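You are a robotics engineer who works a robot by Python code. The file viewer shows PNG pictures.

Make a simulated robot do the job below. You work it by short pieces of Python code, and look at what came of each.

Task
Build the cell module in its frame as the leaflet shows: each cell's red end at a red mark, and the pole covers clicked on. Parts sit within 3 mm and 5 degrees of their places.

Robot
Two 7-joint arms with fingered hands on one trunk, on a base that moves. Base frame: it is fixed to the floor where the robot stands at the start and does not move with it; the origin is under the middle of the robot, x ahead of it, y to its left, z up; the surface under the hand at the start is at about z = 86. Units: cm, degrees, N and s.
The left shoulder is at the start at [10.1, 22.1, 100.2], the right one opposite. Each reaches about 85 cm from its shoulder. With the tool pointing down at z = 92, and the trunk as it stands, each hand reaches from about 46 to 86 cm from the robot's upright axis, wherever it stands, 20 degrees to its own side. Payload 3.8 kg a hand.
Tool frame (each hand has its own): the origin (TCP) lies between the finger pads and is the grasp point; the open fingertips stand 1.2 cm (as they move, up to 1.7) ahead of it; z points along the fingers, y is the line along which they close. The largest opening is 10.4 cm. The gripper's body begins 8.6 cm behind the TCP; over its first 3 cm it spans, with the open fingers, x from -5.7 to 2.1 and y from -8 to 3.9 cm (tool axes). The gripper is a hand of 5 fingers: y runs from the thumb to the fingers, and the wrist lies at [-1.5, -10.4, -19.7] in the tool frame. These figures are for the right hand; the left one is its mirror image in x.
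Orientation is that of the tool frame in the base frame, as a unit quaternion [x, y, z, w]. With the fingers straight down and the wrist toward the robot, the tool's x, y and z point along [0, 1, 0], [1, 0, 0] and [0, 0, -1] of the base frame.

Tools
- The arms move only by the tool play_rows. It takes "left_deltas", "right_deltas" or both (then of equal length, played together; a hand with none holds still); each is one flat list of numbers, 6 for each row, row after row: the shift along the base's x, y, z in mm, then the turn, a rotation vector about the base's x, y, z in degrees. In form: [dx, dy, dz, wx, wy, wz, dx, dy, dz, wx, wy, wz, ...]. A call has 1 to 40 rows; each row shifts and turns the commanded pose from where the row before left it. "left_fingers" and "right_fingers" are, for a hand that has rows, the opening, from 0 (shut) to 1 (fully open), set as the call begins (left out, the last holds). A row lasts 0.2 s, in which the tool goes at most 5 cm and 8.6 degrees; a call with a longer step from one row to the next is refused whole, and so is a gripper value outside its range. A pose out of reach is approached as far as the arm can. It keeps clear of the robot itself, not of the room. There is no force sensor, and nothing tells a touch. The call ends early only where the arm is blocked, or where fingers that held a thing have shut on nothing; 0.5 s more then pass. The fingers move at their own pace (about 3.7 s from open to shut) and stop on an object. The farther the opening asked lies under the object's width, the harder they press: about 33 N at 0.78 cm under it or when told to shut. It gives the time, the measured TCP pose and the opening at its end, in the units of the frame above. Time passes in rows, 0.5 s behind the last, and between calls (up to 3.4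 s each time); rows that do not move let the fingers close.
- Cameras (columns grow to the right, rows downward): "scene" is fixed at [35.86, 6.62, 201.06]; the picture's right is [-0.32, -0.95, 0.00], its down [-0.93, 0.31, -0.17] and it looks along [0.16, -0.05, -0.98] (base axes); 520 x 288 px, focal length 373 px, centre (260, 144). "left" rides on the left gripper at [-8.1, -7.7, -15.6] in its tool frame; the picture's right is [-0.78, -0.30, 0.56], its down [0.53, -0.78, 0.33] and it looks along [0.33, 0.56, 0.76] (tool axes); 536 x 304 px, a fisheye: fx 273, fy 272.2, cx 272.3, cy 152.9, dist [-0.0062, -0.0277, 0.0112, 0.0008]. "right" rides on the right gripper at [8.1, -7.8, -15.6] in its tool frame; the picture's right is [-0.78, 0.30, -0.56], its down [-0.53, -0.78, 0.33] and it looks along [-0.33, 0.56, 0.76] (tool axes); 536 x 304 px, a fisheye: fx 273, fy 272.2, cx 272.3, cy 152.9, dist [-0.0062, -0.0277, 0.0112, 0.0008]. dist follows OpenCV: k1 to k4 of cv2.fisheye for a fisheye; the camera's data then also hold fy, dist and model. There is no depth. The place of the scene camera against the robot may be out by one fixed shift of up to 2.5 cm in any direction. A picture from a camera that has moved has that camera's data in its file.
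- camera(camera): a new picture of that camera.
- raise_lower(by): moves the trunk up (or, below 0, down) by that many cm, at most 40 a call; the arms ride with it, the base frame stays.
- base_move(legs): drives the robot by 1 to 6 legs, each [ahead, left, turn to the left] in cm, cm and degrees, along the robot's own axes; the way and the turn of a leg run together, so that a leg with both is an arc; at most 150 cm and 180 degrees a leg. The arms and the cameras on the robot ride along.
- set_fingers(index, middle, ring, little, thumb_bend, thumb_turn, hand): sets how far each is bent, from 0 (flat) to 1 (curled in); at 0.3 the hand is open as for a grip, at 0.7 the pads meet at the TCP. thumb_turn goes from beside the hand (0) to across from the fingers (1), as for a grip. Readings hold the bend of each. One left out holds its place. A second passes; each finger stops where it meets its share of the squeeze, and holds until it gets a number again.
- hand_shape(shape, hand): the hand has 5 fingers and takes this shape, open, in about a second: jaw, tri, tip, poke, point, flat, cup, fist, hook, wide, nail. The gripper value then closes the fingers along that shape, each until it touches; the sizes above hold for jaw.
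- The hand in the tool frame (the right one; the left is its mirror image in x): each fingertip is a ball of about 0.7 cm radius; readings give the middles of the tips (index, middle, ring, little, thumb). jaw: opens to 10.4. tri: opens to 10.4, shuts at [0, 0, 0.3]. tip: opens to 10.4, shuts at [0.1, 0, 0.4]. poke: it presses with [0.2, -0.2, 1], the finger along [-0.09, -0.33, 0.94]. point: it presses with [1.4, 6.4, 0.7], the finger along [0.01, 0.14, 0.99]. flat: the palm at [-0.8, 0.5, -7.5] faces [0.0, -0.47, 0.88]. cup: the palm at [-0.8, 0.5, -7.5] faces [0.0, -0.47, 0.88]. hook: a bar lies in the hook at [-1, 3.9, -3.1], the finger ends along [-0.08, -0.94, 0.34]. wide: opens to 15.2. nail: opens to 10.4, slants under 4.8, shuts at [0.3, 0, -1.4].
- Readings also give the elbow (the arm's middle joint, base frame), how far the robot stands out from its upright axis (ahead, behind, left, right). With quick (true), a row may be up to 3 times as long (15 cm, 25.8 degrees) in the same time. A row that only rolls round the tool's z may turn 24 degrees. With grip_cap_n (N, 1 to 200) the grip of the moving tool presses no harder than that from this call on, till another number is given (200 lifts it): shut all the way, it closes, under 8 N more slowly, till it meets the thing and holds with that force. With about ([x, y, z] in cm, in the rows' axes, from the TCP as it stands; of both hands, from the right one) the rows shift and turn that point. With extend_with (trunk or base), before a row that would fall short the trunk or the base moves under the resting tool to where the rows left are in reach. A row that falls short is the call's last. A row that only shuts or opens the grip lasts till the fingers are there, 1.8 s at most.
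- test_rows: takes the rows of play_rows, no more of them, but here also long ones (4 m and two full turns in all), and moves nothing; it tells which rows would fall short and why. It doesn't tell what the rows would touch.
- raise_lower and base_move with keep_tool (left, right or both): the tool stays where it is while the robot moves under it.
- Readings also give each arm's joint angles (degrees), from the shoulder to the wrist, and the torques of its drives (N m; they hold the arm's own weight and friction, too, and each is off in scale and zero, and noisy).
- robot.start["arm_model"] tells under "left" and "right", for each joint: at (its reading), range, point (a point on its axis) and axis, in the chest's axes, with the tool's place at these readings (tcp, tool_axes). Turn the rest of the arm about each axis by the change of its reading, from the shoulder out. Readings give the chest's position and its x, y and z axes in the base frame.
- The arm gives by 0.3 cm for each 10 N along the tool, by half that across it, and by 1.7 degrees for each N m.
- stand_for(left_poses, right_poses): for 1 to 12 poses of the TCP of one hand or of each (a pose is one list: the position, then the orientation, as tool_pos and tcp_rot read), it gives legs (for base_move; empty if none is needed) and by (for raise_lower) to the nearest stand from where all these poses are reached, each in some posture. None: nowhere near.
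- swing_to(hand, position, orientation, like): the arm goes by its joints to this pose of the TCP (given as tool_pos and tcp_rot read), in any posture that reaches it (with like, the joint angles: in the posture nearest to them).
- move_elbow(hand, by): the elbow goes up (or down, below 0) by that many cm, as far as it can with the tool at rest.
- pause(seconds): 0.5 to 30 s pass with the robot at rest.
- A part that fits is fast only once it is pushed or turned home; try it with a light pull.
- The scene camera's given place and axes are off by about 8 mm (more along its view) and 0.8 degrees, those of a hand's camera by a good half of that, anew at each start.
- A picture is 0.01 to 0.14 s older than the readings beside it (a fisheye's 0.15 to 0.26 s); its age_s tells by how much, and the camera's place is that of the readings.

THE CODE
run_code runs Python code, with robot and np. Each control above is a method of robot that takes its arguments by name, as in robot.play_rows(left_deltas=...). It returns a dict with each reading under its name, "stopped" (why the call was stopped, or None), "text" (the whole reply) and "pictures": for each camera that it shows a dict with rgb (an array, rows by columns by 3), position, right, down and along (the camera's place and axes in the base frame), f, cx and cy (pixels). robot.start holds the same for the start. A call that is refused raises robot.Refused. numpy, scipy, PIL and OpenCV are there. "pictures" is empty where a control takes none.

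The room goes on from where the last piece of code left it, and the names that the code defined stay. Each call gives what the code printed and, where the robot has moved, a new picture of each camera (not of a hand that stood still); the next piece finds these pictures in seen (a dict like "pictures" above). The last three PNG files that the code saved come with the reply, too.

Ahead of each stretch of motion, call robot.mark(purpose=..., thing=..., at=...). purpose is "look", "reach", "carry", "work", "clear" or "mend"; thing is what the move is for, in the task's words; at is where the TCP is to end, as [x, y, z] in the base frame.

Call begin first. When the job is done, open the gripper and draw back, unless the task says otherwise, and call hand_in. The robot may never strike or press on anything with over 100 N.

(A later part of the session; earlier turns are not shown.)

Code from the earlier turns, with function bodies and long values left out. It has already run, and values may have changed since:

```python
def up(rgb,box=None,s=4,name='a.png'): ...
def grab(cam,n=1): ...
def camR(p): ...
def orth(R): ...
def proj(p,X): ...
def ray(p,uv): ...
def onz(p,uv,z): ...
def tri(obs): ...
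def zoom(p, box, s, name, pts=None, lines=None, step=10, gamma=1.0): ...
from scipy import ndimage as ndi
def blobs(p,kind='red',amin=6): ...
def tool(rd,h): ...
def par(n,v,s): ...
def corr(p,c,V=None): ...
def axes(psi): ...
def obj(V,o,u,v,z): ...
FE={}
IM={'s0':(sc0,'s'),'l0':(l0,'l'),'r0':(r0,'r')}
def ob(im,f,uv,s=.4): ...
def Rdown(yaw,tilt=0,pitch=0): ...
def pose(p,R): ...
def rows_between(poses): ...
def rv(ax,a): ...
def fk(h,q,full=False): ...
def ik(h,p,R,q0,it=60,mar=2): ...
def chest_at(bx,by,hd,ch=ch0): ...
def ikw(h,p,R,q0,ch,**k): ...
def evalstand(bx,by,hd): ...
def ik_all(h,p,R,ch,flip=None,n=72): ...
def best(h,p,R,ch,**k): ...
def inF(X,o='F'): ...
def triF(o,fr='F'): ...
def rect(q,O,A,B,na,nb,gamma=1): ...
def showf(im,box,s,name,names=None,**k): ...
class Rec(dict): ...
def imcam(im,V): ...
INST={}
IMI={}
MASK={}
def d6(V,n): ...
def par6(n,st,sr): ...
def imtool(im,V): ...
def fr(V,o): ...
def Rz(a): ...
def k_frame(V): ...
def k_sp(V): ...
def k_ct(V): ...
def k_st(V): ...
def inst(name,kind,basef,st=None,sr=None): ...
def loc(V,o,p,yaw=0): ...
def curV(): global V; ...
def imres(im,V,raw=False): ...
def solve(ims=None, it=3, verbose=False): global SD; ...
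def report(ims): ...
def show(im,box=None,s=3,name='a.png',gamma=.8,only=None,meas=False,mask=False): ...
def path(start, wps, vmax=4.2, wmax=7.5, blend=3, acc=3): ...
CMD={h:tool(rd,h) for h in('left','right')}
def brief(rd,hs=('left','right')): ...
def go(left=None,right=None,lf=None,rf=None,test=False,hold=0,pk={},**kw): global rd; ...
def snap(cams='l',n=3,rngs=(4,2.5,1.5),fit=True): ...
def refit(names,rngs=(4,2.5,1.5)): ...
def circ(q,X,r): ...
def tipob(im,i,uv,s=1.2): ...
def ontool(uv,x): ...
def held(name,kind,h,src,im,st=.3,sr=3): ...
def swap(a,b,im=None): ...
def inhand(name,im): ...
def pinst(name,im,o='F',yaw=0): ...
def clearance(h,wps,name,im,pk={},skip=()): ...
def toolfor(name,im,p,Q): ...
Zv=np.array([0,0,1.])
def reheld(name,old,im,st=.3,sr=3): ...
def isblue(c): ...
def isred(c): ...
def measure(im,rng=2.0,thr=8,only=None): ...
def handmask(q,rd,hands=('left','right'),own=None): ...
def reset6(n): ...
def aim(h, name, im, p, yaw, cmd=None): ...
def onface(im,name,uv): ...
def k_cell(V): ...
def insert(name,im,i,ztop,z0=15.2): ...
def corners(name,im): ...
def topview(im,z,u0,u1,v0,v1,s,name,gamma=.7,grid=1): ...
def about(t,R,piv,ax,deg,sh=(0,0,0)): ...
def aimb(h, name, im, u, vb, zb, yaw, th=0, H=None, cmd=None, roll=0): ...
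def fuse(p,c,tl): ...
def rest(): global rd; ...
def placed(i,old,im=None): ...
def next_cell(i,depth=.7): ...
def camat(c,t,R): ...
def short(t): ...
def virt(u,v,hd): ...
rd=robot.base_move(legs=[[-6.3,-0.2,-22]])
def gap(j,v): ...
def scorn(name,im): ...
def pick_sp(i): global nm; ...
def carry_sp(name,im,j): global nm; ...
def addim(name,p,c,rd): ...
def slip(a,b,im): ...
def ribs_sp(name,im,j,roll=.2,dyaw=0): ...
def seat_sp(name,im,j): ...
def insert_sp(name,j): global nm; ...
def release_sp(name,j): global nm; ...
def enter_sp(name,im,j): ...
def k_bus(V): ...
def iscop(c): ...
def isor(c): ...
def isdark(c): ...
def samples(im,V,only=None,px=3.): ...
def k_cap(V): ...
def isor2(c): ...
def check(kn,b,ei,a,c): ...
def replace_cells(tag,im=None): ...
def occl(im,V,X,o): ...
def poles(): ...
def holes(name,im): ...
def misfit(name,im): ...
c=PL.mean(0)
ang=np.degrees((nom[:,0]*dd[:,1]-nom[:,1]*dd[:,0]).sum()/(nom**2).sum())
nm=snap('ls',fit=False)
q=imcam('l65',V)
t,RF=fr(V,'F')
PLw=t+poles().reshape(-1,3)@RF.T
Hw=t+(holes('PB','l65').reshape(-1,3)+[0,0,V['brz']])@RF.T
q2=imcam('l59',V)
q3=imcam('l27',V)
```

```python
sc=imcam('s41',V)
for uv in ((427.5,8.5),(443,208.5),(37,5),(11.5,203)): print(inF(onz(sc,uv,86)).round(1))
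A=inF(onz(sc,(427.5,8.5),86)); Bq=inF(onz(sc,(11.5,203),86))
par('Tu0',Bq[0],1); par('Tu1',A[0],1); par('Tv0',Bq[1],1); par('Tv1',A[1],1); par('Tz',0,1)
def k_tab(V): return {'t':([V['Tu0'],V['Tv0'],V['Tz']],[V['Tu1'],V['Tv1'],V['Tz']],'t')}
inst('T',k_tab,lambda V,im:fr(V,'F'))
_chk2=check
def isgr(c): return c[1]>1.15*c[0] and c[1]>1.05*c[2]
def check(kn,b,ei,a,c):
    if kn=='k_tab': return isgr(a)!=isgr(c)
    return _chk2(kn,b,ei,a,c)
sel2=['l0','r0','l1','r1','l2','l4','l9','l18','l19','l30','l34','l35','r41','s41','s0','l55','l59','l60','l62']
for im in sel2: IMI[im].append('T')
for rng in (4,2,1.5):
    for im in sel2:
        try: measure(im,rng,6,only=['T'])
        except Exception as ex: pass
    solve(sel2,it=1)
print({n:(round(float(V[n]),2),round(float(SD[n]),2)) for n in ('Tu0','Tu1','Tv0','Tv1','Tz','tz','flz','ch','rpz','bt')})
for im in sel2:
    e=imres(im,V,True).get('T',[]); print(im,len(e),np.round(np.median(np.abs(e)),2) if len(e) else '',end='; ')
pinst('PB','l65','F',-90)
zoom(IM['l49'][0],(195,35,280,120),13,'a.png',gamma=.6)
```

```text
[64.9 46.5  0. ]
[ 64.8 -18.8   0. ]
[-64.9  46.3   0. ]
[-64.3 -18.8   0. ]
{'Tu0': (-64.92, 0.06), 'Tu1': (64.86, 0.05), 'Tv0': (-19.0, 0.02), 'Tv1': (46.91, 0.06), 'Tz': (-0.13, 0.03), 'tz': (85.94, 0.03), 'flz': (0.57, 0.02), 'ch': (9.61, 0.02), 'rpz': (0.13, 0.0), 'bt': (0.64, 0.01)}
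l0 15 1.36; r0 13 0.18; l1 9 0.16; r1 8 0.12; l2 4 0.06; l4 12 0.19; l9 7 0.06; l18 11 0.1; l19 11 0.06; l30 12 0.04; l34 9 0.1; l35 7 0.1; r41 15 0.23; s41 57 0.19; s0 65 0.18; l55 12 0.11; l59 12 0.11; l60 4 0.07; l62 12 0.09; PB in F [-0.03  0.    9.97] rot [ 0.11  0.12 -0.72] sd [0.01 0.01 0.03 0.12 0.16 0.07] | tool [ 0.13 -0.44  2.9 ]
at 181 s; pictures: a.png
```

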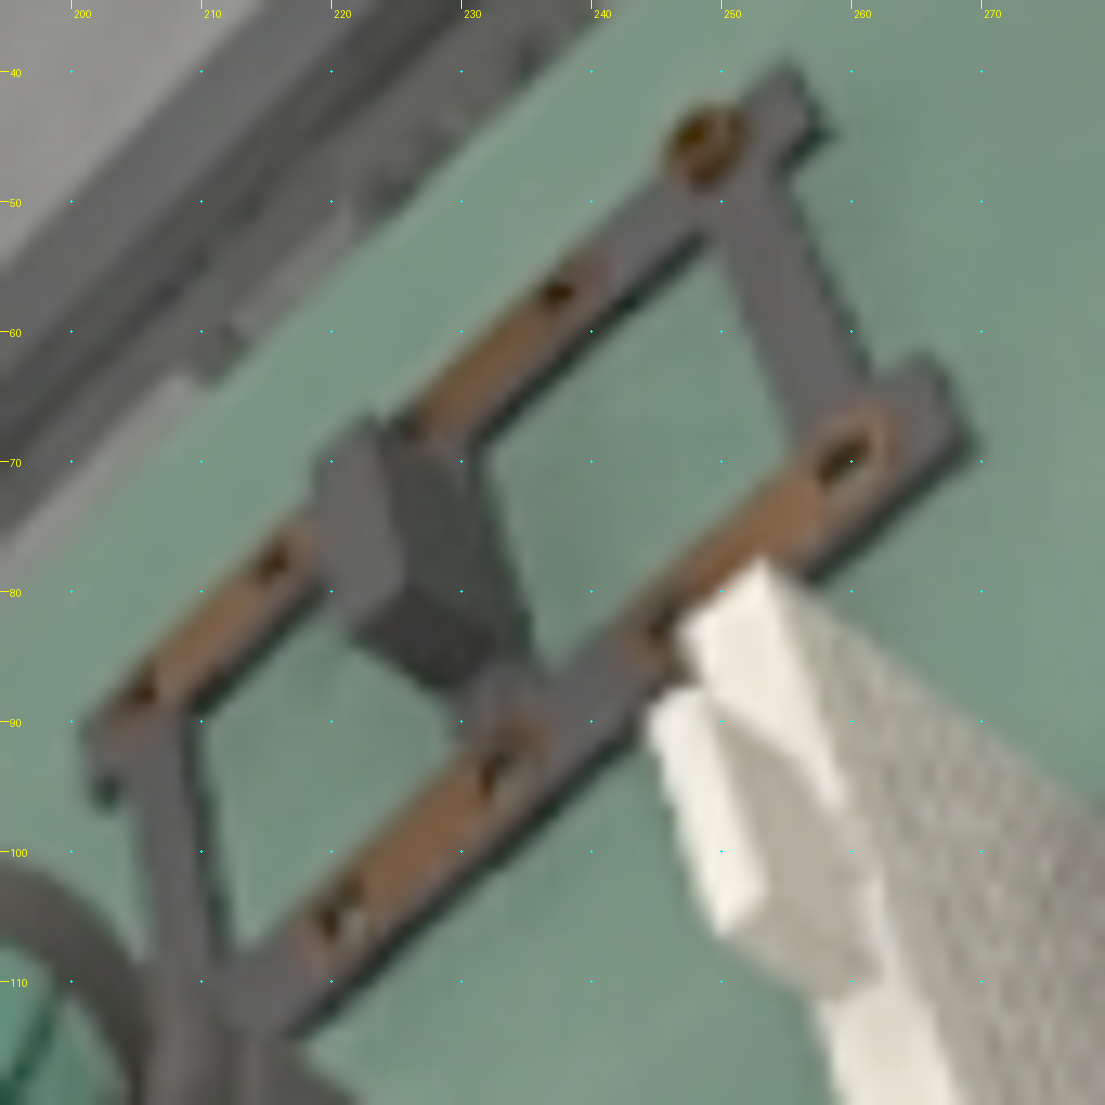

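```python
psi=V['Fpsi']; U,W=axes(psi); HK=V['caph']-V['Tz']
def pick_cap(c,yaw,up):
    global nm
    t,R=CMD['left']; Rg=Rdown(psi+yaw); g=FE['cap'+c](V)-.42*Zv+.08*Rg[:,1]-.08*U; h=obj(V,'F',0,0,up)[2]
    robot.mark(purpose="reach",thing="pole cover",at=[float(x) for x in g])
    mid=obj(V,'F',*(inF(t)[:2]*.35+inF(g)[:2]*.65),up-1.5)
    go(left=[(t+1.5*Zv,R,1.5),(np.r_[t[:2],h],R,2.),(mid,Rg,3.5),(g+5*Zv,Rg,3),(g+2*Zv,Rg,1.6),(g,Rg,.9)],pk=dict(blend=1.8),lf=.42,grip_cap_n=25)
    nm=snap('lrs'); e=inF(imtool(nm[0],V)[0])-inF(FE['cap'+c](V)); print('at cover',e.round(2))
    show(nm[0],(200,130,360,280),7,'a.png',meas=True)
    return e
e=pick_cap('A',-55,16); pinst('PB',nm[0],'F',-90)
```

```text
17 rows t 185.2 stopped None chest [6.8, -2.52, 101.44]
left F [13.19 21.53  1.22] yaw -55.04 err [ 0.01 -0.   -0.16] [ 0.1   0.05 -0.04] w 4.41 tri
   tips [[-0.89, 2.93, 0.38], [0.8, 2.94, 0.41], [2.45, -0.69, -5.51], [3.57, -0.9, -6.22], [0.04, -3.0, 0.26]] bend [0.53, 0.54, 0.95, 0.96, 0.53, 1.0]
   q [107.9, 44.9, -74.8, 57.5, 101.4, -70.4, -33.7] tq [17.03, 0.96, 6.88, 1.57, 0.26, 0.6, -0.03] elbow [50.64, 18.72, 100.6]
["left joints allow a turn about the tool's z of: [20.0, -140.0]"]
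l66 KA:17/0.26 KB:2/0.47 [ 0.1   0.03  0.11 -0.01 -0.03 -0.02]
r66 frame:1/0.18 KA:7/0.20 [-0.02  0.05  0.01  0.04  0.01  0.09]
s66 P4b:10/0.23 P5b:1/1.14 Q4:12/0.49 Q3:5/1.15 PB:39/0.35 KA:4/0.15 
at cover [-0.06  0.14 -0.44]
PB in F [-0.03  0.    9.96] rot [ 0.11  0.09 -0.74] sd [0.01 0.01 0.03 0.12 0.16 0.07] | tool [-10.17 -23.17  -8.64]
at 185 s; pictures: scene, left, a.png
```

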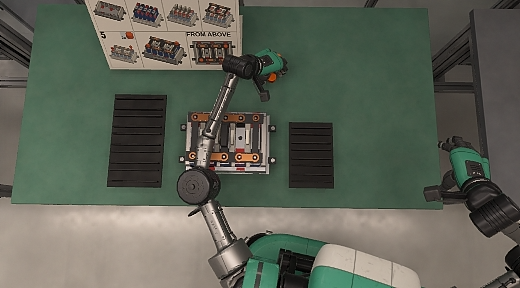

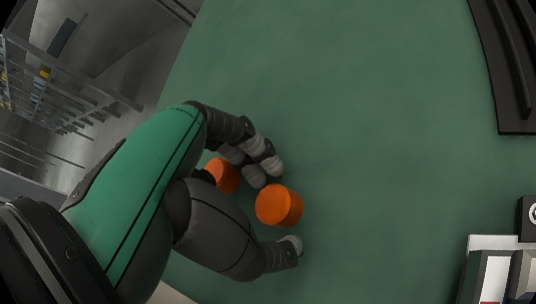

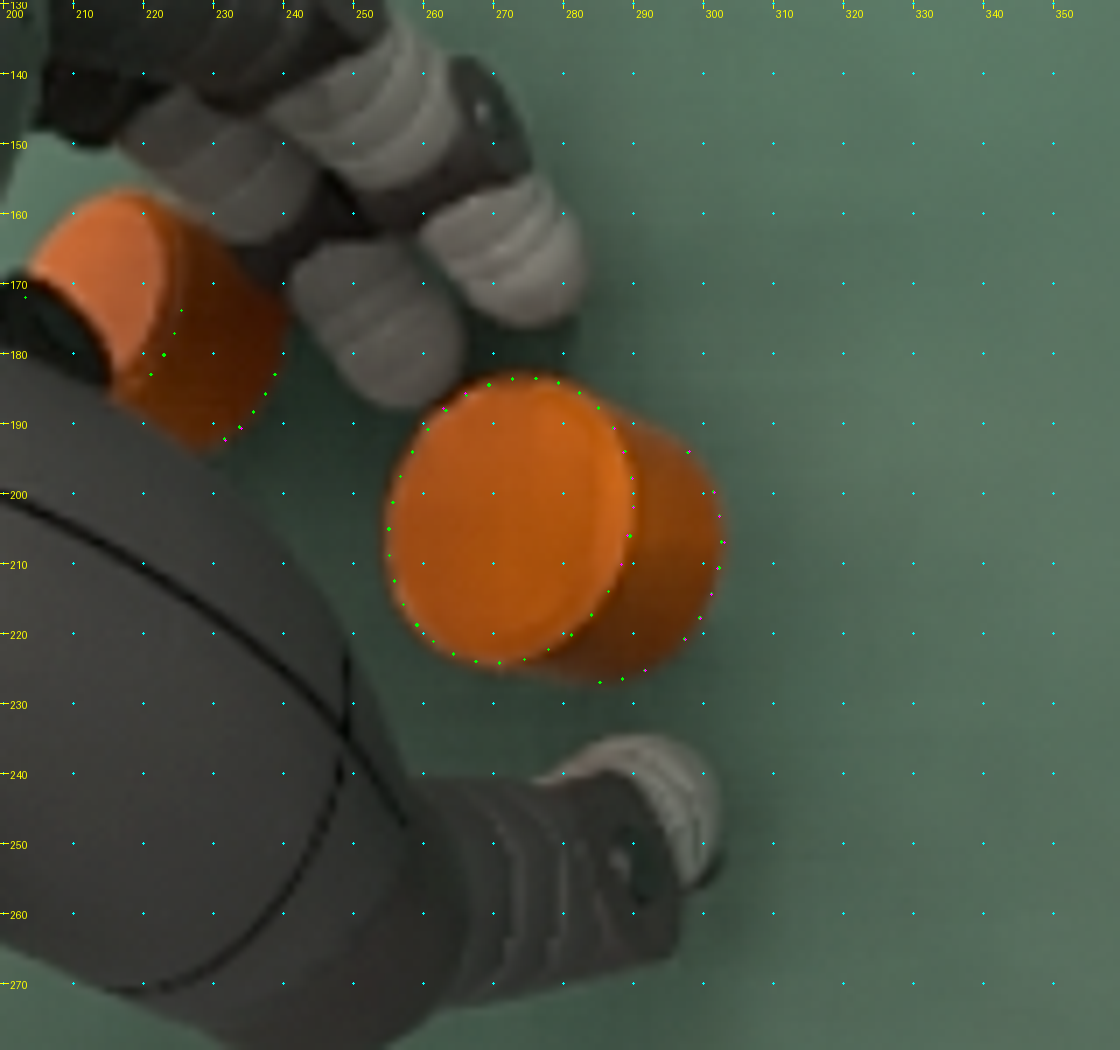

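```python
_chk3=check
def check(kn,b,ei,a,c):
    if kn=='k_cap' and b=='top': return isor2(a) or isor2(c)
    return _chk3(kn,b,ei,a,c)
refit(nm,(2,1.5))
go(left=[],lf=0)
nm=snap('lr',fit=False); held('HA',k_cap,'left','KA',nm[0],[.3,.3,.04],[1,1,.01]); refit(nm,(5,3,2,1.5)); pinst('HA',nm[0]); print(V['kr'],V['kr2'],V['caph'])
show(nm[0],(220,150,330,260),9,'a.png',meas=True)
```

```text
l66 KA:41/0.22 KB:3/0.71 [ 0.13  0.01  0.04 -0.02 -0.03 -0.02]
r66 frame:1/0.09 KA:16/0.11 [-0.02  0.06  0.    0.05  0.02  0.1 ]
s66 P4b:10/0.23 P5b:1/1.14 Q4:12/0.49 Q3:5/1.15 PB:37/0.35 KA:5/0.10 
1 rows t 186.9 stopped None chest [6.8, -2.51, 101.44]
left F [13.19 21.53  1.25] yaw -55.03 err [ 0.01 -0.01 -0.13] [ 0.1   0.05 -0.04] w 1.89 tri
   tips [[-0.92, 1.52, 0.45], [1.07, 1.58, 0.4], [2.47, -0.72, -6.01], [3.58, -0.82, -6.56], [0.02, -1.82, 0.28]] bend [0.63, 0.64, 0.98, 0.99, 0.61, 1.0]
   q [107.9, 44.9, -74.8, 57.5, 101.4, -70.4, -33.7] tq [16.84, 0.66, 6.93, 0.98, 0.33, 0.59, -0.05] elbow [50.64, 18.72, 100.6]
["left joints allow a turn about the tool's z of: [20.0, -140.0]"]
l67 HA:16/0.31 KB:2/0.05 [ 0.02 -0.02  0.01  0.   -0.    0.  ]
r67 HA:7/0.27 [-0.02  0.03 -0.04  0.01  0.04  0.06]
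HA in F [13.31 21.53  1.83] rot [-1.01  0.26 -0.  ] sd [0.03 0.03 0.04 0.61 0.83 0.01] | tool [-0.07  0.06 -0.53]
1.38960418957881 1.3590789171981046 1.801837899959378
at 187 s; pictures: scene, left, a.png
```

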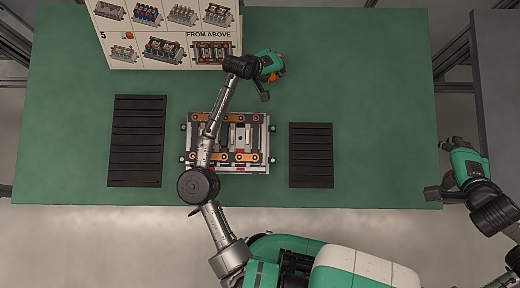

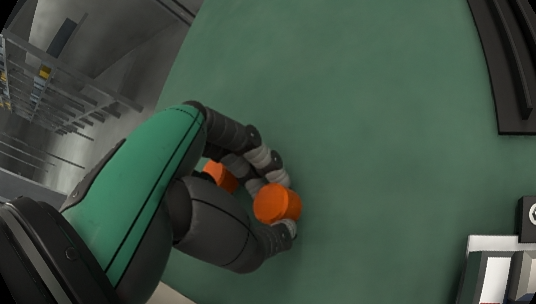

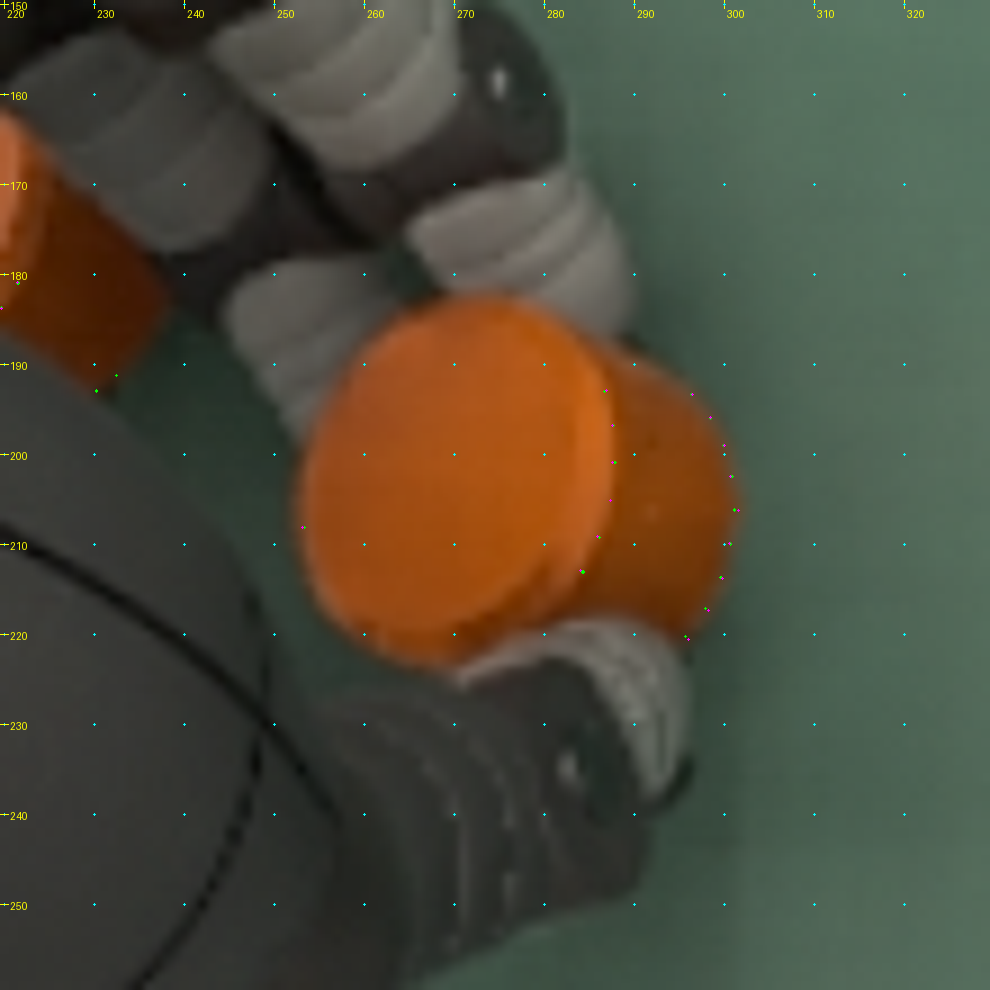

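```python
def unmask(im):
    MASK[im]=MASK[im]&~ndi.binary_dilation(isor2(IM[im][0]['rgb'].astype(float)),iterations=3)
unmask(nm[0]); refit(nm,(2,1.5)); pinst('HA',nm[0])
def socket(s):
    p,Q=INST['PB'][1](V,'l1'); return inF(p+Q@np.array([-s*V['bx0'],2*s*V['bp0'],V['bsz']]))
def aimk(name,im,p,yaw=None):
    t,R=CMD['left']; p0,Q0=INST[name][1](V,im); D=np.eye(3) if yaw is None else Rdown(psi+yaw)@R.T
    return obj(V,'F',*p)+D@(t-p0),D@R
so=socket(1); print(so,socket(-1))
p0,R0=CMD['left']; hv=aimk('HA',nm[0],so+[0,0,.55+HK])
wps=[(p0+2*Zv,R0,1.2),(p0+10*Zv-3*W,R0,3),(hv[0]+1.6*Zv+4*W+1.2*U,R0,3),(hv[0]+1.4*Zv,R0,2),(*hv,.8)]
clearance('left',wps,'HA',nm[0],pk=dict(blend=1.8))
robot.mark(purpose="carry",thing="pole cover",at=[float(x) for x in hv[0]-1.4*Zv])
go(left=wps,pk=dict(blend=1.8),hold=2)
nm=snap('ls',fit=False); unmask(nm[0]); reheld('HAb','HA',nm[0],[.1,.1,.04],[1.5,1.5,.01]); refit(nm,(4,3,2,1.5)); pinst('HAb',nm[0]); pinst('PB',nm[0],'F',-90); print(socket(1))
show(nm[0],(220,100,440,304),6,'a.png',meas=True)
```

```text
l67 HA:39/0.24 KB:13/0.31 [ 0.06 -0.02 -0.02  0.01  0.02  0.01]
r67 HA:8/0.24 [-0.02  0.04 -0.03  0.02  0.03  0.07]
HA in F [13.28 21.57  1.81] rot [-0.99  0.54  0.01] sd [0.01 0.03 0.04 0.54 0.66 0.01] | tool [-0.07  0.05 -0.54]
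[ 8.62598673  5.47336091 11.44410867] [-8.68045735 -5.47630758 11.45102939]
clear KB:4.4 KB:4.4 KB:4.4 KB:5.1 KB:7.1 KB:9.7 frame:9.0 P5b:6.9 PB:4.9 PB:3.3 PB:2.4 PB:2.2 PB:1.7 PB:1.1 PB:0.8
16 rows t 190.3 stopped None chest [6.8, -2.51, 101.41]
left F [ 8.48  5.55 13.5 ] yaw -54.92 err [-0.04  0.11 -0.01] [-0.05  0.1   0.07] w 1.82 tri
   tips [[-0.92, 1.52, 0.45], [1.07, 1.58, 0.4], [2.59, -0.53, -6.6], [3.74, -0.59, -6.98], [0.01, -1.82, 0.24]] bend [0.64, 0.64, 1.0, 1.0, 0.62, 1.0]
   q [118.9, 72.0, -70.6, 96.8, 107.2, -82.7, -14.7] tq [10.47, -1.81, 7.48, -1.0, 0.09, 0.67, -0.06] elbow [45.09, 31.54, 102.97]
["left joints allow a turn about the tool's z of: [70.0, -170.0]"]
l68 frame:2/0.33 P4b:39/0.17 P5b:11/0.28 Q4:81/0.29 Q3:7/0.11 PB:121/0.45 HAb:38/0.11 KB:14/0.30 [-0.04  0.02  0.03 -0.04  0.01  0.09]
s68 frame:2/0.79 P4b:1/0.01 Q4:5/0.48 Q2:2/1.41 PB:19/0.38 HAb:5/0.13 KB:10/0.29 
HAb in F [ 8.61  5.5  14.  ] rot [-1.41  0.96  0.21] sd [0.02 0.03 0.03 0.57 0.76 0.01] | tool [-0.03  0.06 -0.56]
PB in F [0.   0.01 9.9 ] rot [ 0.09  0.11 -0.74] sd [0.01 0.01 0.02 0.11 0.13 0.05] | tool [  0.44 -10.14   3.55]
[ 8.66970274  5.49020514 11.38347923]
at 190 s; pictures: scene, left, a.png
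```

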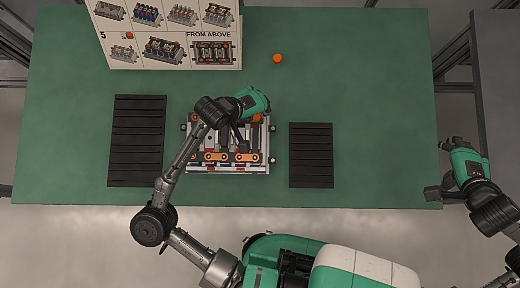

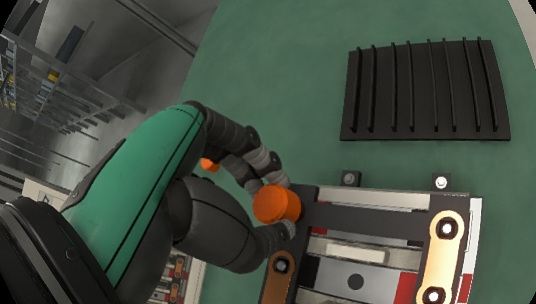

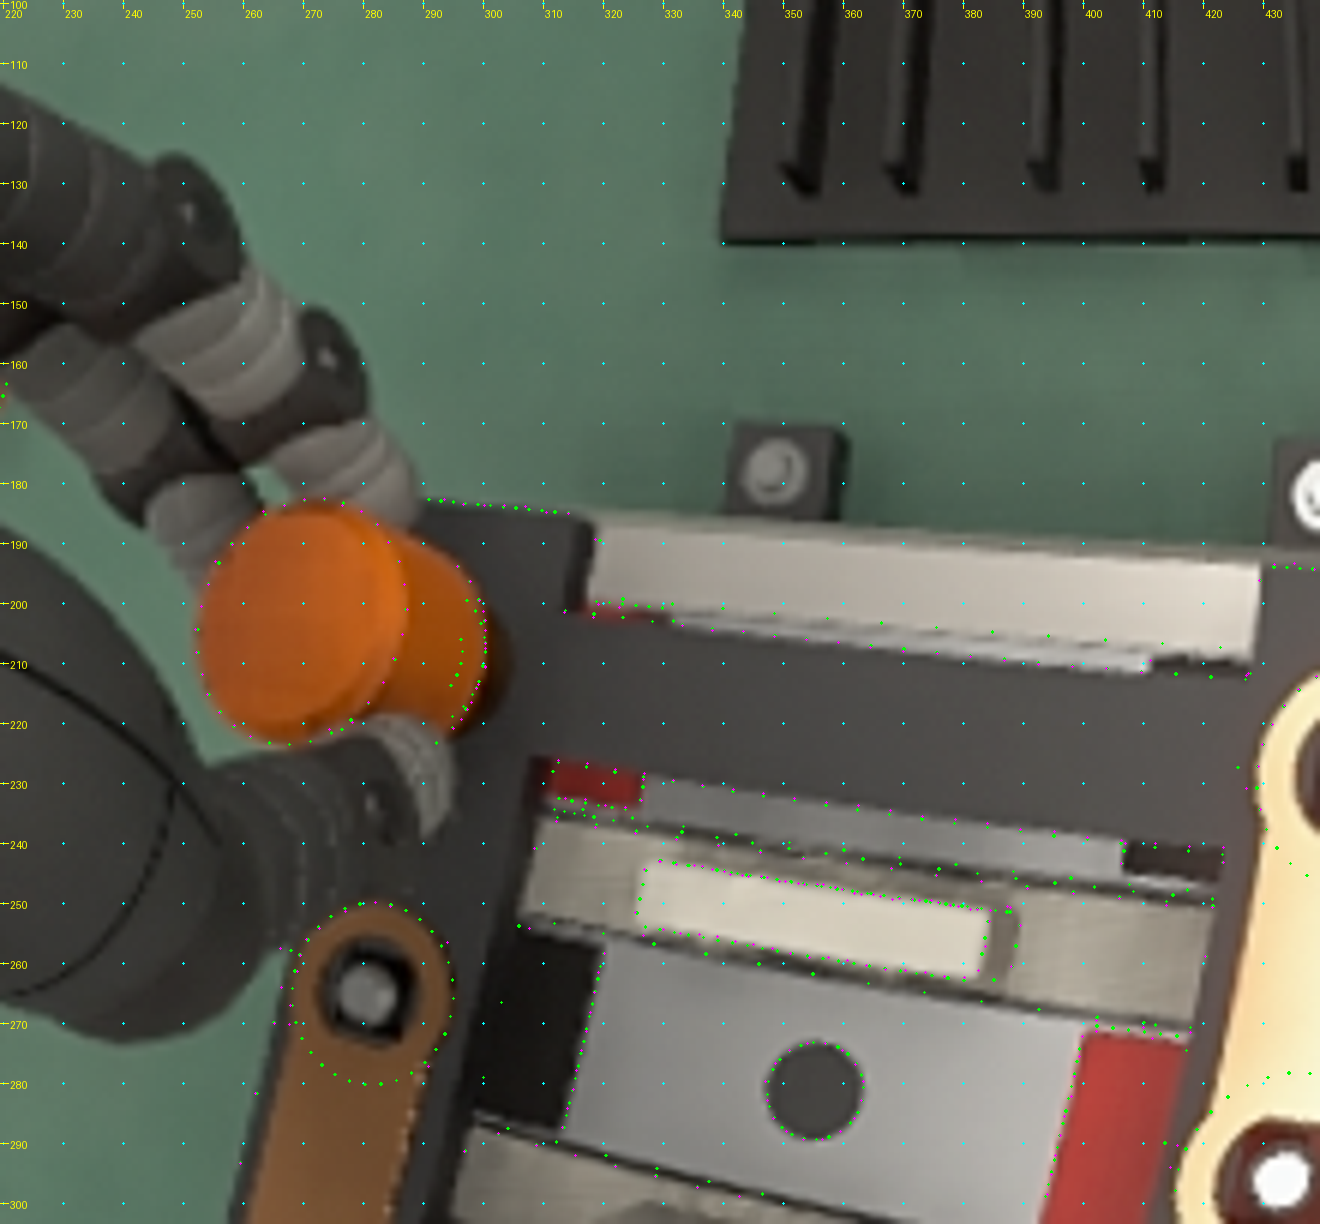

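```python
import inspect
print(inF(CMD['left'][0]), HK, socket(1), socket(-1))
print(nm)
```

```text
[ 8.51971553  5.44274881 13.52936498] 1.940068938182292 [ 8.66970274  5.49020514 11.38347923] [-8.65990871 -5.46573112 11.40046508]
['l68', 's68']
at 190 s; pictures: none, as the robot has not moved
```

```python
from PIL import Image
Image.fromarray(IM['l68'][0]['rgb']).resize((1608,912),Image.LANCZOS).save('a.png')
Image.fromarray(IM['s68'][0]['rgb']).resize((1560,864),Image.LANCZOS).save('b.png')
pinst('HAb','l68')
print({k:round(v,2) for k,v in V.items() if k.startswith(('k','b'))})
```

```text
HAb in F [ 8.61  5.5  14.  ] rot [-1.41  0.96  0.21] sd [0.02 0.03 0.03 0.57 0.76 0.01] | tool [-0.03  0.06 -0.56]
{'bu': np.float64(13.78), 'bv': np.float64(4.99), 'bz': np.float64(1.24), 'bpu': np.float64(12.74), 'bpv': np.float64(9.1), 'bpz': np.float64(0.5), 'brw': np.float64(1.4), 'brl': np.float64(10.75), 'bt': np.float64(0.67), 'bcw': np.float64(0.92), 'btl': np.float64(2.92), 'btw': np.float64(0.84), 'bth': np.float64(3.51), 'brr': np.float64(1.17), 'brz': np.float64(0.81), 'bsr': np.float64(0.93), 'bsi': np.float64(0.62), 'bsz': np.float64(1.49), 'bx0': np.float64(5.59), 'bp0': np.float64(4.3), 'kr': np.float64(1.39), 'kr2': np.float64(1.36)}
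at 190 s; pictures: a.png, b.png
```

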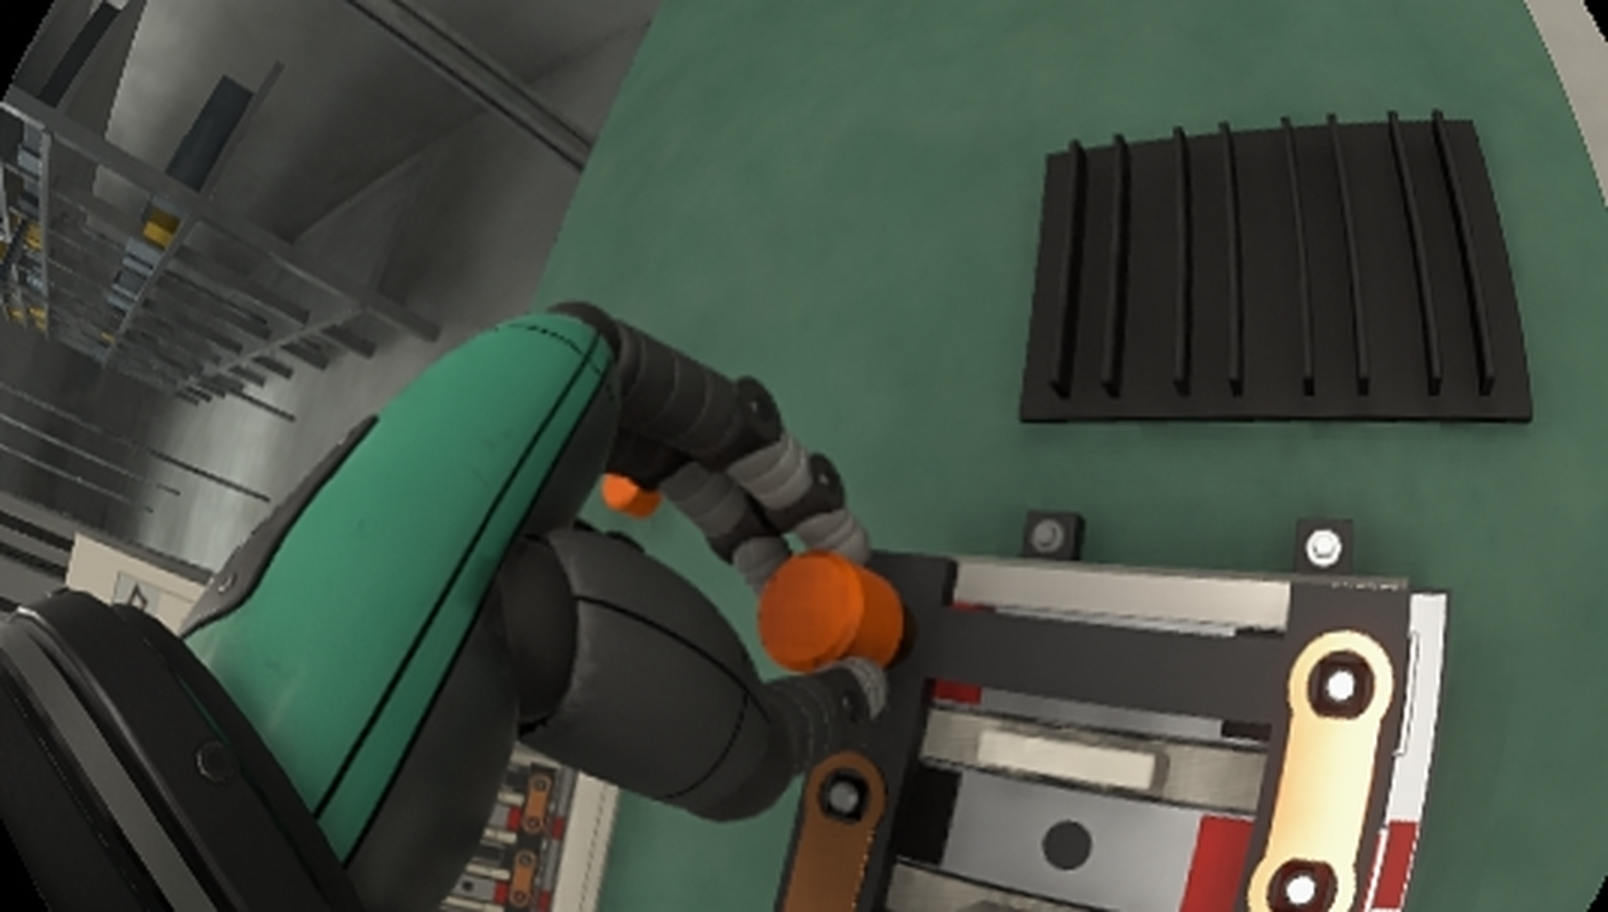

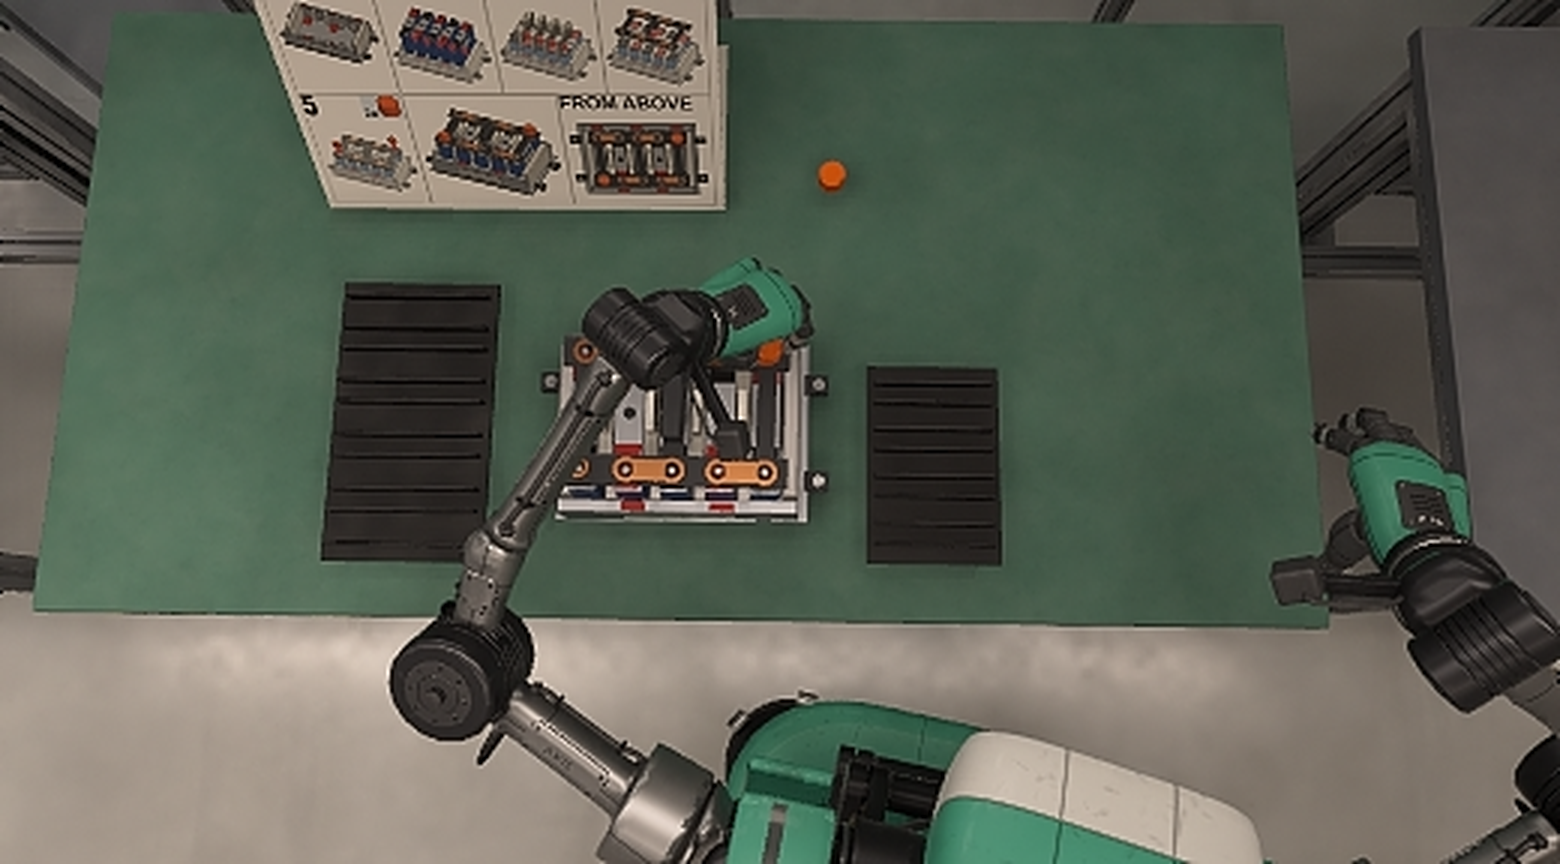

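```python
s=socket(1); p,R=aimk('HAb','l68',[s[0],s[1],12.45])
robot.mark(purpose="work",thing="pole cover",at=[float(x) for x in p])
t=CMD['left'][0]
go(left=[(np.r_[p[:2],t[2]-.45],R,.45),(p,R,.35)],hold=1,pk=dict(blend=.1))
nm=snap('lrs',fit=False); unmask(nm[0]); reheld('HAc','HAb',nm[0],[.1,.1,.3],[2,2,.01]); refit(nm,(4,3,2,1.5)); pinst('HAc',nm[0]); slip('HAb','HAc',nm[0])
show(nm[0],(210,150,350,270),7,'a.png',meas=True)
Image.fromarray(IM[nm[0]][0]['rgb'][150:270,210:350]).resize((980,840),Image.LANCZOS).save('b.png')
```

```text
6 rows t 191.6 stopped None chest [6.8, -2.5, 101.42]
left F [ 8.54  5.42 11.96] yaw -54.93 err [-0.04 -0.01 -0.02] [0.1  0.05 0.07] w 1.82 tri
   tips [[-0.92, 1.52, 0.45], [1.07, 1.58, 0.4], [2.59, -0.53, -6.6], [3.74, -0.59, -6.98], [0.01, -1.82, 0.24]] bend [0.64, 0.64, 1.0, 1.0, 0.62, 1.0]
   q [117.2, 73.3, -70.9, 98.7, 106.8, -80.5, -14.8] tq [10.09, -1.09, 7.41, -0.74, 0.23, 0.42, -0.1] elbow [44.72, 32.09, 102.63]
["left joints allow a turn about the tool's z of: [70.0, -170.0]"]
l69 frame:2/0.15 P4b:38/0.19 P5b:12/0.52 Q4:86/0.37 Q3:3/0.20 PB:101/0.37 HAc:39/0.23 KB:11/0.22 [ 0.02 -0.14  0.02  0.01  0.02  0.01]
r69 frame:1/0.13 [-0.01  0.   -0.02 -0.01  0.02  0.02]
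s69 frame:2/0.80 P4b:2/0.04 P5b:1/1.38 Q4:6/0.70 Q2:1/0.30 PB:16/0.57 HAc:3/0.51 KB:10/0.27 
HAc in F [ 8.74  5.44 12.66] rot [-1.36  1.38  0.14] sd [0.02 0.05 0.06 0.58 0.78 0.01] | tool [-0.06  0.03 -0.62]
slip [-0.02 -0.03 -0.06] [-0.06  0.41  0.  ]
at 192 s; pictures: scene, left, a.png, b.png
```

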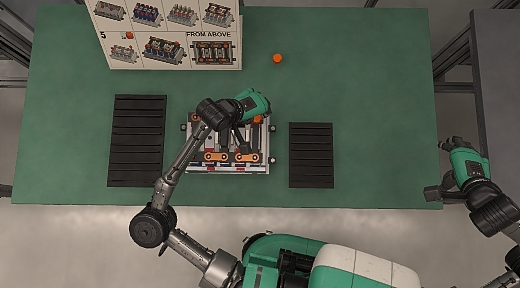

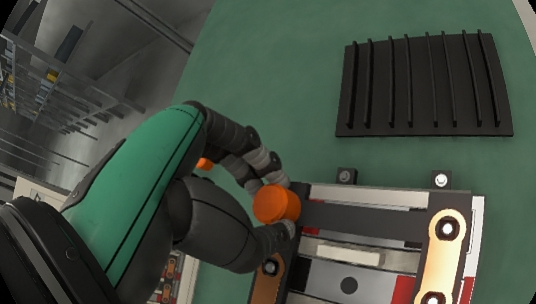

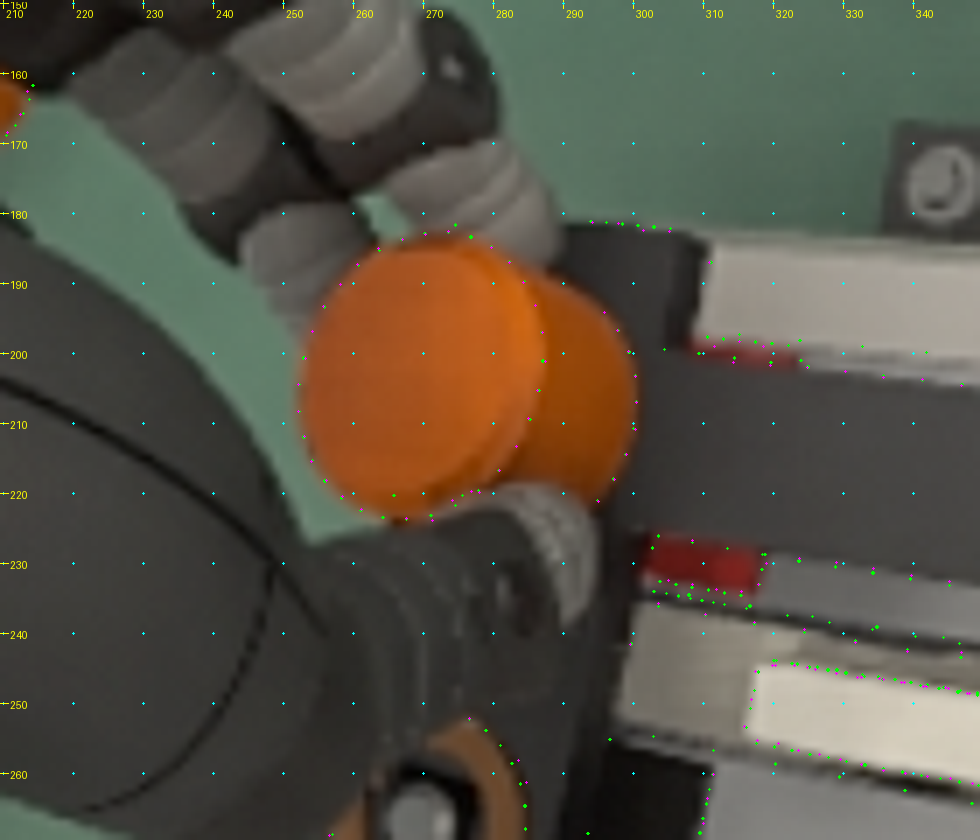

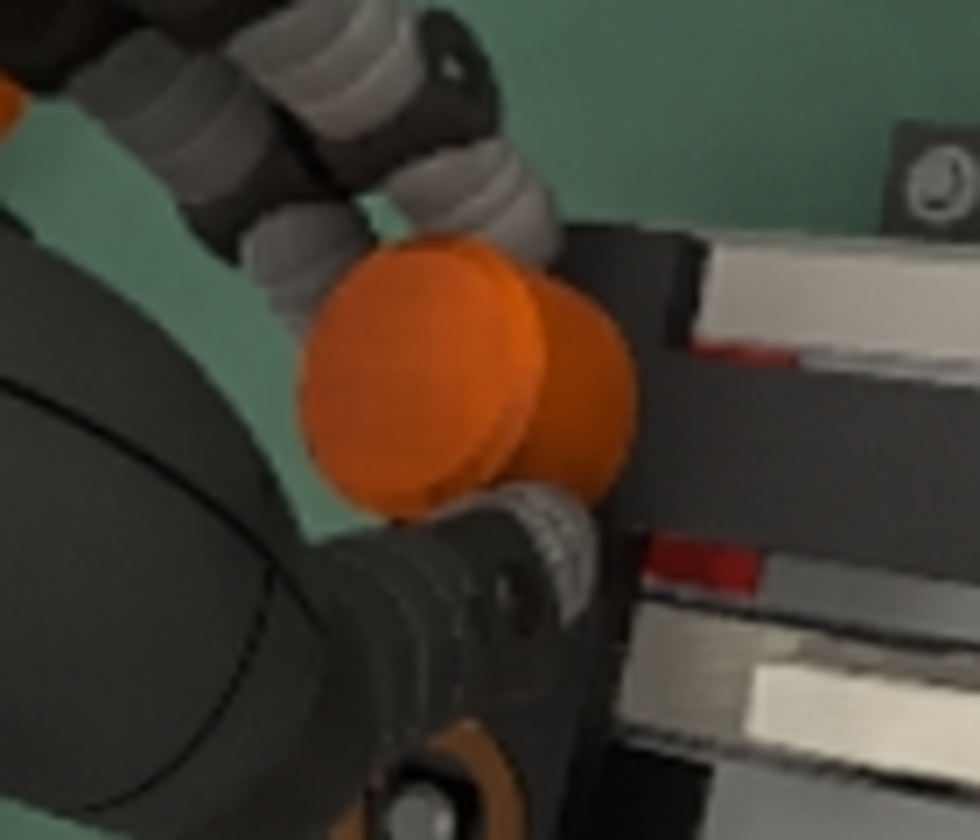

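```python
tq0=np.array(rd['left_torques']) if 'left_torques' in rd else None
print([k for k in rd.keys()])
pA=CMD['left'][0].copy(); RA=CMD['left'][1].copy()
go(left=[(pA-.7*Zv,RA,.25)],hold=1)
nm=snap('lrs',fit=False); unmask(nm[0]); reheld('HAd','HAc',nm[0],[.1,.1,.3],[2,2,.01]); refit(nm,(6,4,3,2,1.5)); pinst('HAd',nm[0]); slip('HAc','HAd',nm[0])
show(nm[0],(210,150,350,270),7,'a.png',meas=True)
Image.fromarray(IM[nm[0]][0]['rgb'][150:270,210:350]).resize((980,840),Image.LANCZOS).save('b.png')
```

```text
['stopped', 'text', 'time', 'left_tool_pos', 'left_tcp_rot', 'left_width', 'left_shape', 'left_bend', 'left_fingertips', 'left_joint angles', 'left_joint torques', 'left_elbow', 'right_tool_pos', 'right_tcp_rot', 'right_width', 'right_shape', 'right_bend', 'right_fingertips', 'right_joint angles', 'right_joint torques', 'right_elbow', "left joints allow a turn about the tool's z of", 'trunk travel left (down, up)', 'robot x, y, heading', 'stands out', 'chest position', 'chest axes', 'pictures']
7 rows t 193.1 stopped None chest [6.81, -2.44, 101.47]
left F [ 8.66  5.55 11.8 ] yaw -54.81 err [0.08 0.12 0.52] [ 0.26 -0.25  0.19] w 1.83 tri
   tips [[-0.96, 1.54, 0.28], [1.0, 1.48, 0.27], [2.59, -0.53, -6.6], [3.74, -0.59, -6.98], [0.01, -1.82, 0.24]] bend [0.64, 0.65, 1.0, 1.0, 0.62, 1.0]
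   q [116.7, 73.5, -70.8, 98.8, 106.7, -79.9, -15.0] tq [4.83, -1.55, 3.05, 0.61, -0.06, -0.64, -0.08] elbow [44.64, 32.35, 102.51]
["left joints allow a turn about the tool's z of: [70.0, -180.0]"]
l70 frame:2/0.12 P4b:38/0.16 P5b:11/0.20 Q4:86/0.28 Q3:4/0.32 PB:96/0.30 HAd:41/0.22 KB:8/0.29 [ 0.02  0.02  0.01  0.06 -0.03  0.  ]
r70 frame:1/0.09 P5b:1/0.12 KB:1/0.27 [ 0.   -0.01 -0.03 -0.01  0.02 -0.02]
s70 frame:1/0.34 P4b:2/0.20 Q4:8/0.45 Q2:1/0.25 PB:19/0.34 HAd:2/0.16 KB:10/0.25 
HAd in F [ 8.68  5.45 12.47] rot [-1.52  0.16  0.28] sd [0.02 0.04 0.06 0.57 0.77 0.01] | tool [-0.04 -0.02 -0.69]
slip [ 0.02 -0.05 -0.07] [-0.45 -1.01  0.  ]
at 193 s; pictures: scene, a.png, b.png
```

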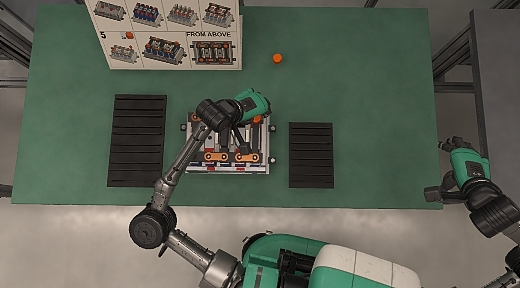

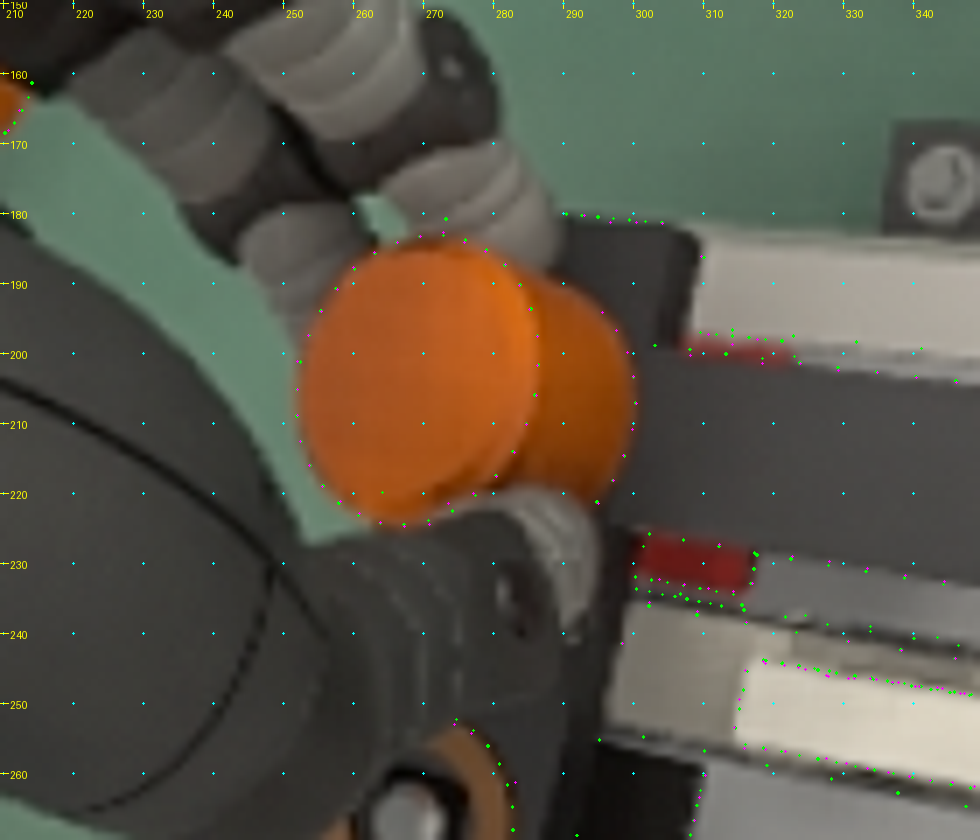

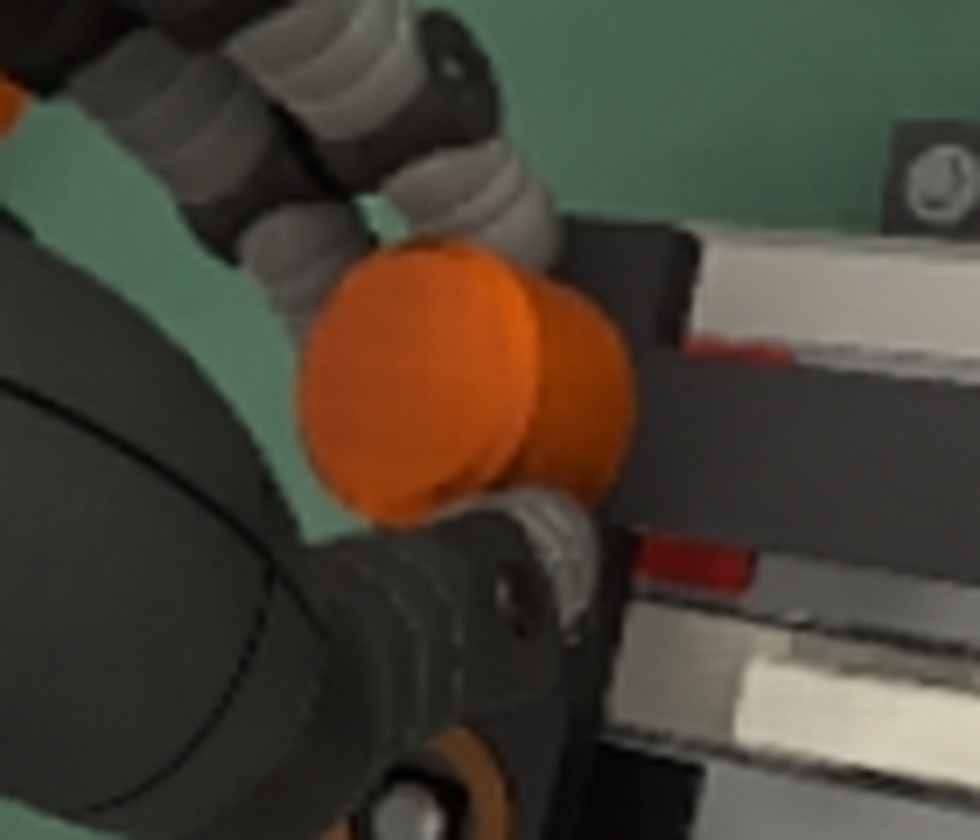

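```python
go(left=[(pA-1.25*Zv,RA,.28)],hold=1)
nm=snap('lrs',fit=False); unmask(nm[0]); reheld('HAe','HAd',nm[0],[.1,.1,.3],[2,2,.01]); refit(nm,(6,4,3,2,1.5)); pinst('HAe',nm[0]); slip('HAd','HAe',nm[0])
show(nm[0],(210,150,350,270),7,'a.png',meas=True)
Image.fromarray(IM[nm[0]][0]['rgb'][150:270,210:350]).resize((980,840),Image.LANCZOS).save('b.png')
```

```text
5 rows t 194.2 stopped None chest [6.69, -2.5, 101.55]
left F [ 8.66  5.53 11.77] yaw -54.59 err [0.08 0.1  1.04] [ 0.57 -0.09  0.41] w 1.88 tri
   tips [[-0.96, 1.54, 0.28], [1.0, 1.48, 0.27], [2.59, -0.53, -6.6], [3.74, -0.59, -6.98], [0.01, -1.82, 0.24]] bend [0.64, 0.64, 1.0, 1.0, 0.62, 1.0]
   q [116.5, 73.6, -70.7, 99.0, 106.5, -79.7, -14.9] tq [1.42, -1.79, -0.47, 1.1, 0.12, -1.49, -0.21] elbow [44.55, 32.17, 102.87]
["left joints allow a turn about the tool's z of: [80.0, -180.0]"]
l71 frame:2/0.25 P4b:39/0.20 P5b:14/0.31 Q4:87/0.29 Q3:4/0.12 PB:94/0.31 HAe:41/0.20 KB:10/0.18 [-0.03  0.03 -0.04 -0.03 -0.02  0.02]
r71 frame:1/0.21 P5b:1/0.30 KB:1/0.25 [ 0.02 -0.03 -0.01 -0.01 -0.   -0.05]
s71 frame:1/0.32 P4b:2/0.02 P5b:1/1.27 Q4:10/0.59 Q2:1/0.25 PB:15/0.27 HAe:4/0.22 KB:10/0.26 
HAe in F [ 8.68  5.45 12.44] rot [-1.08  0.17  0.43] sd [0.02 0.04 0.06 0.57 0.77 0.01] | tool [-0.01 -0.01 -0.66]
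slip [0.04 0.02 0.03] [ 0.21 -0.03 -0.  ]
at 194 s; pictures: scene, a.png, b.png
```

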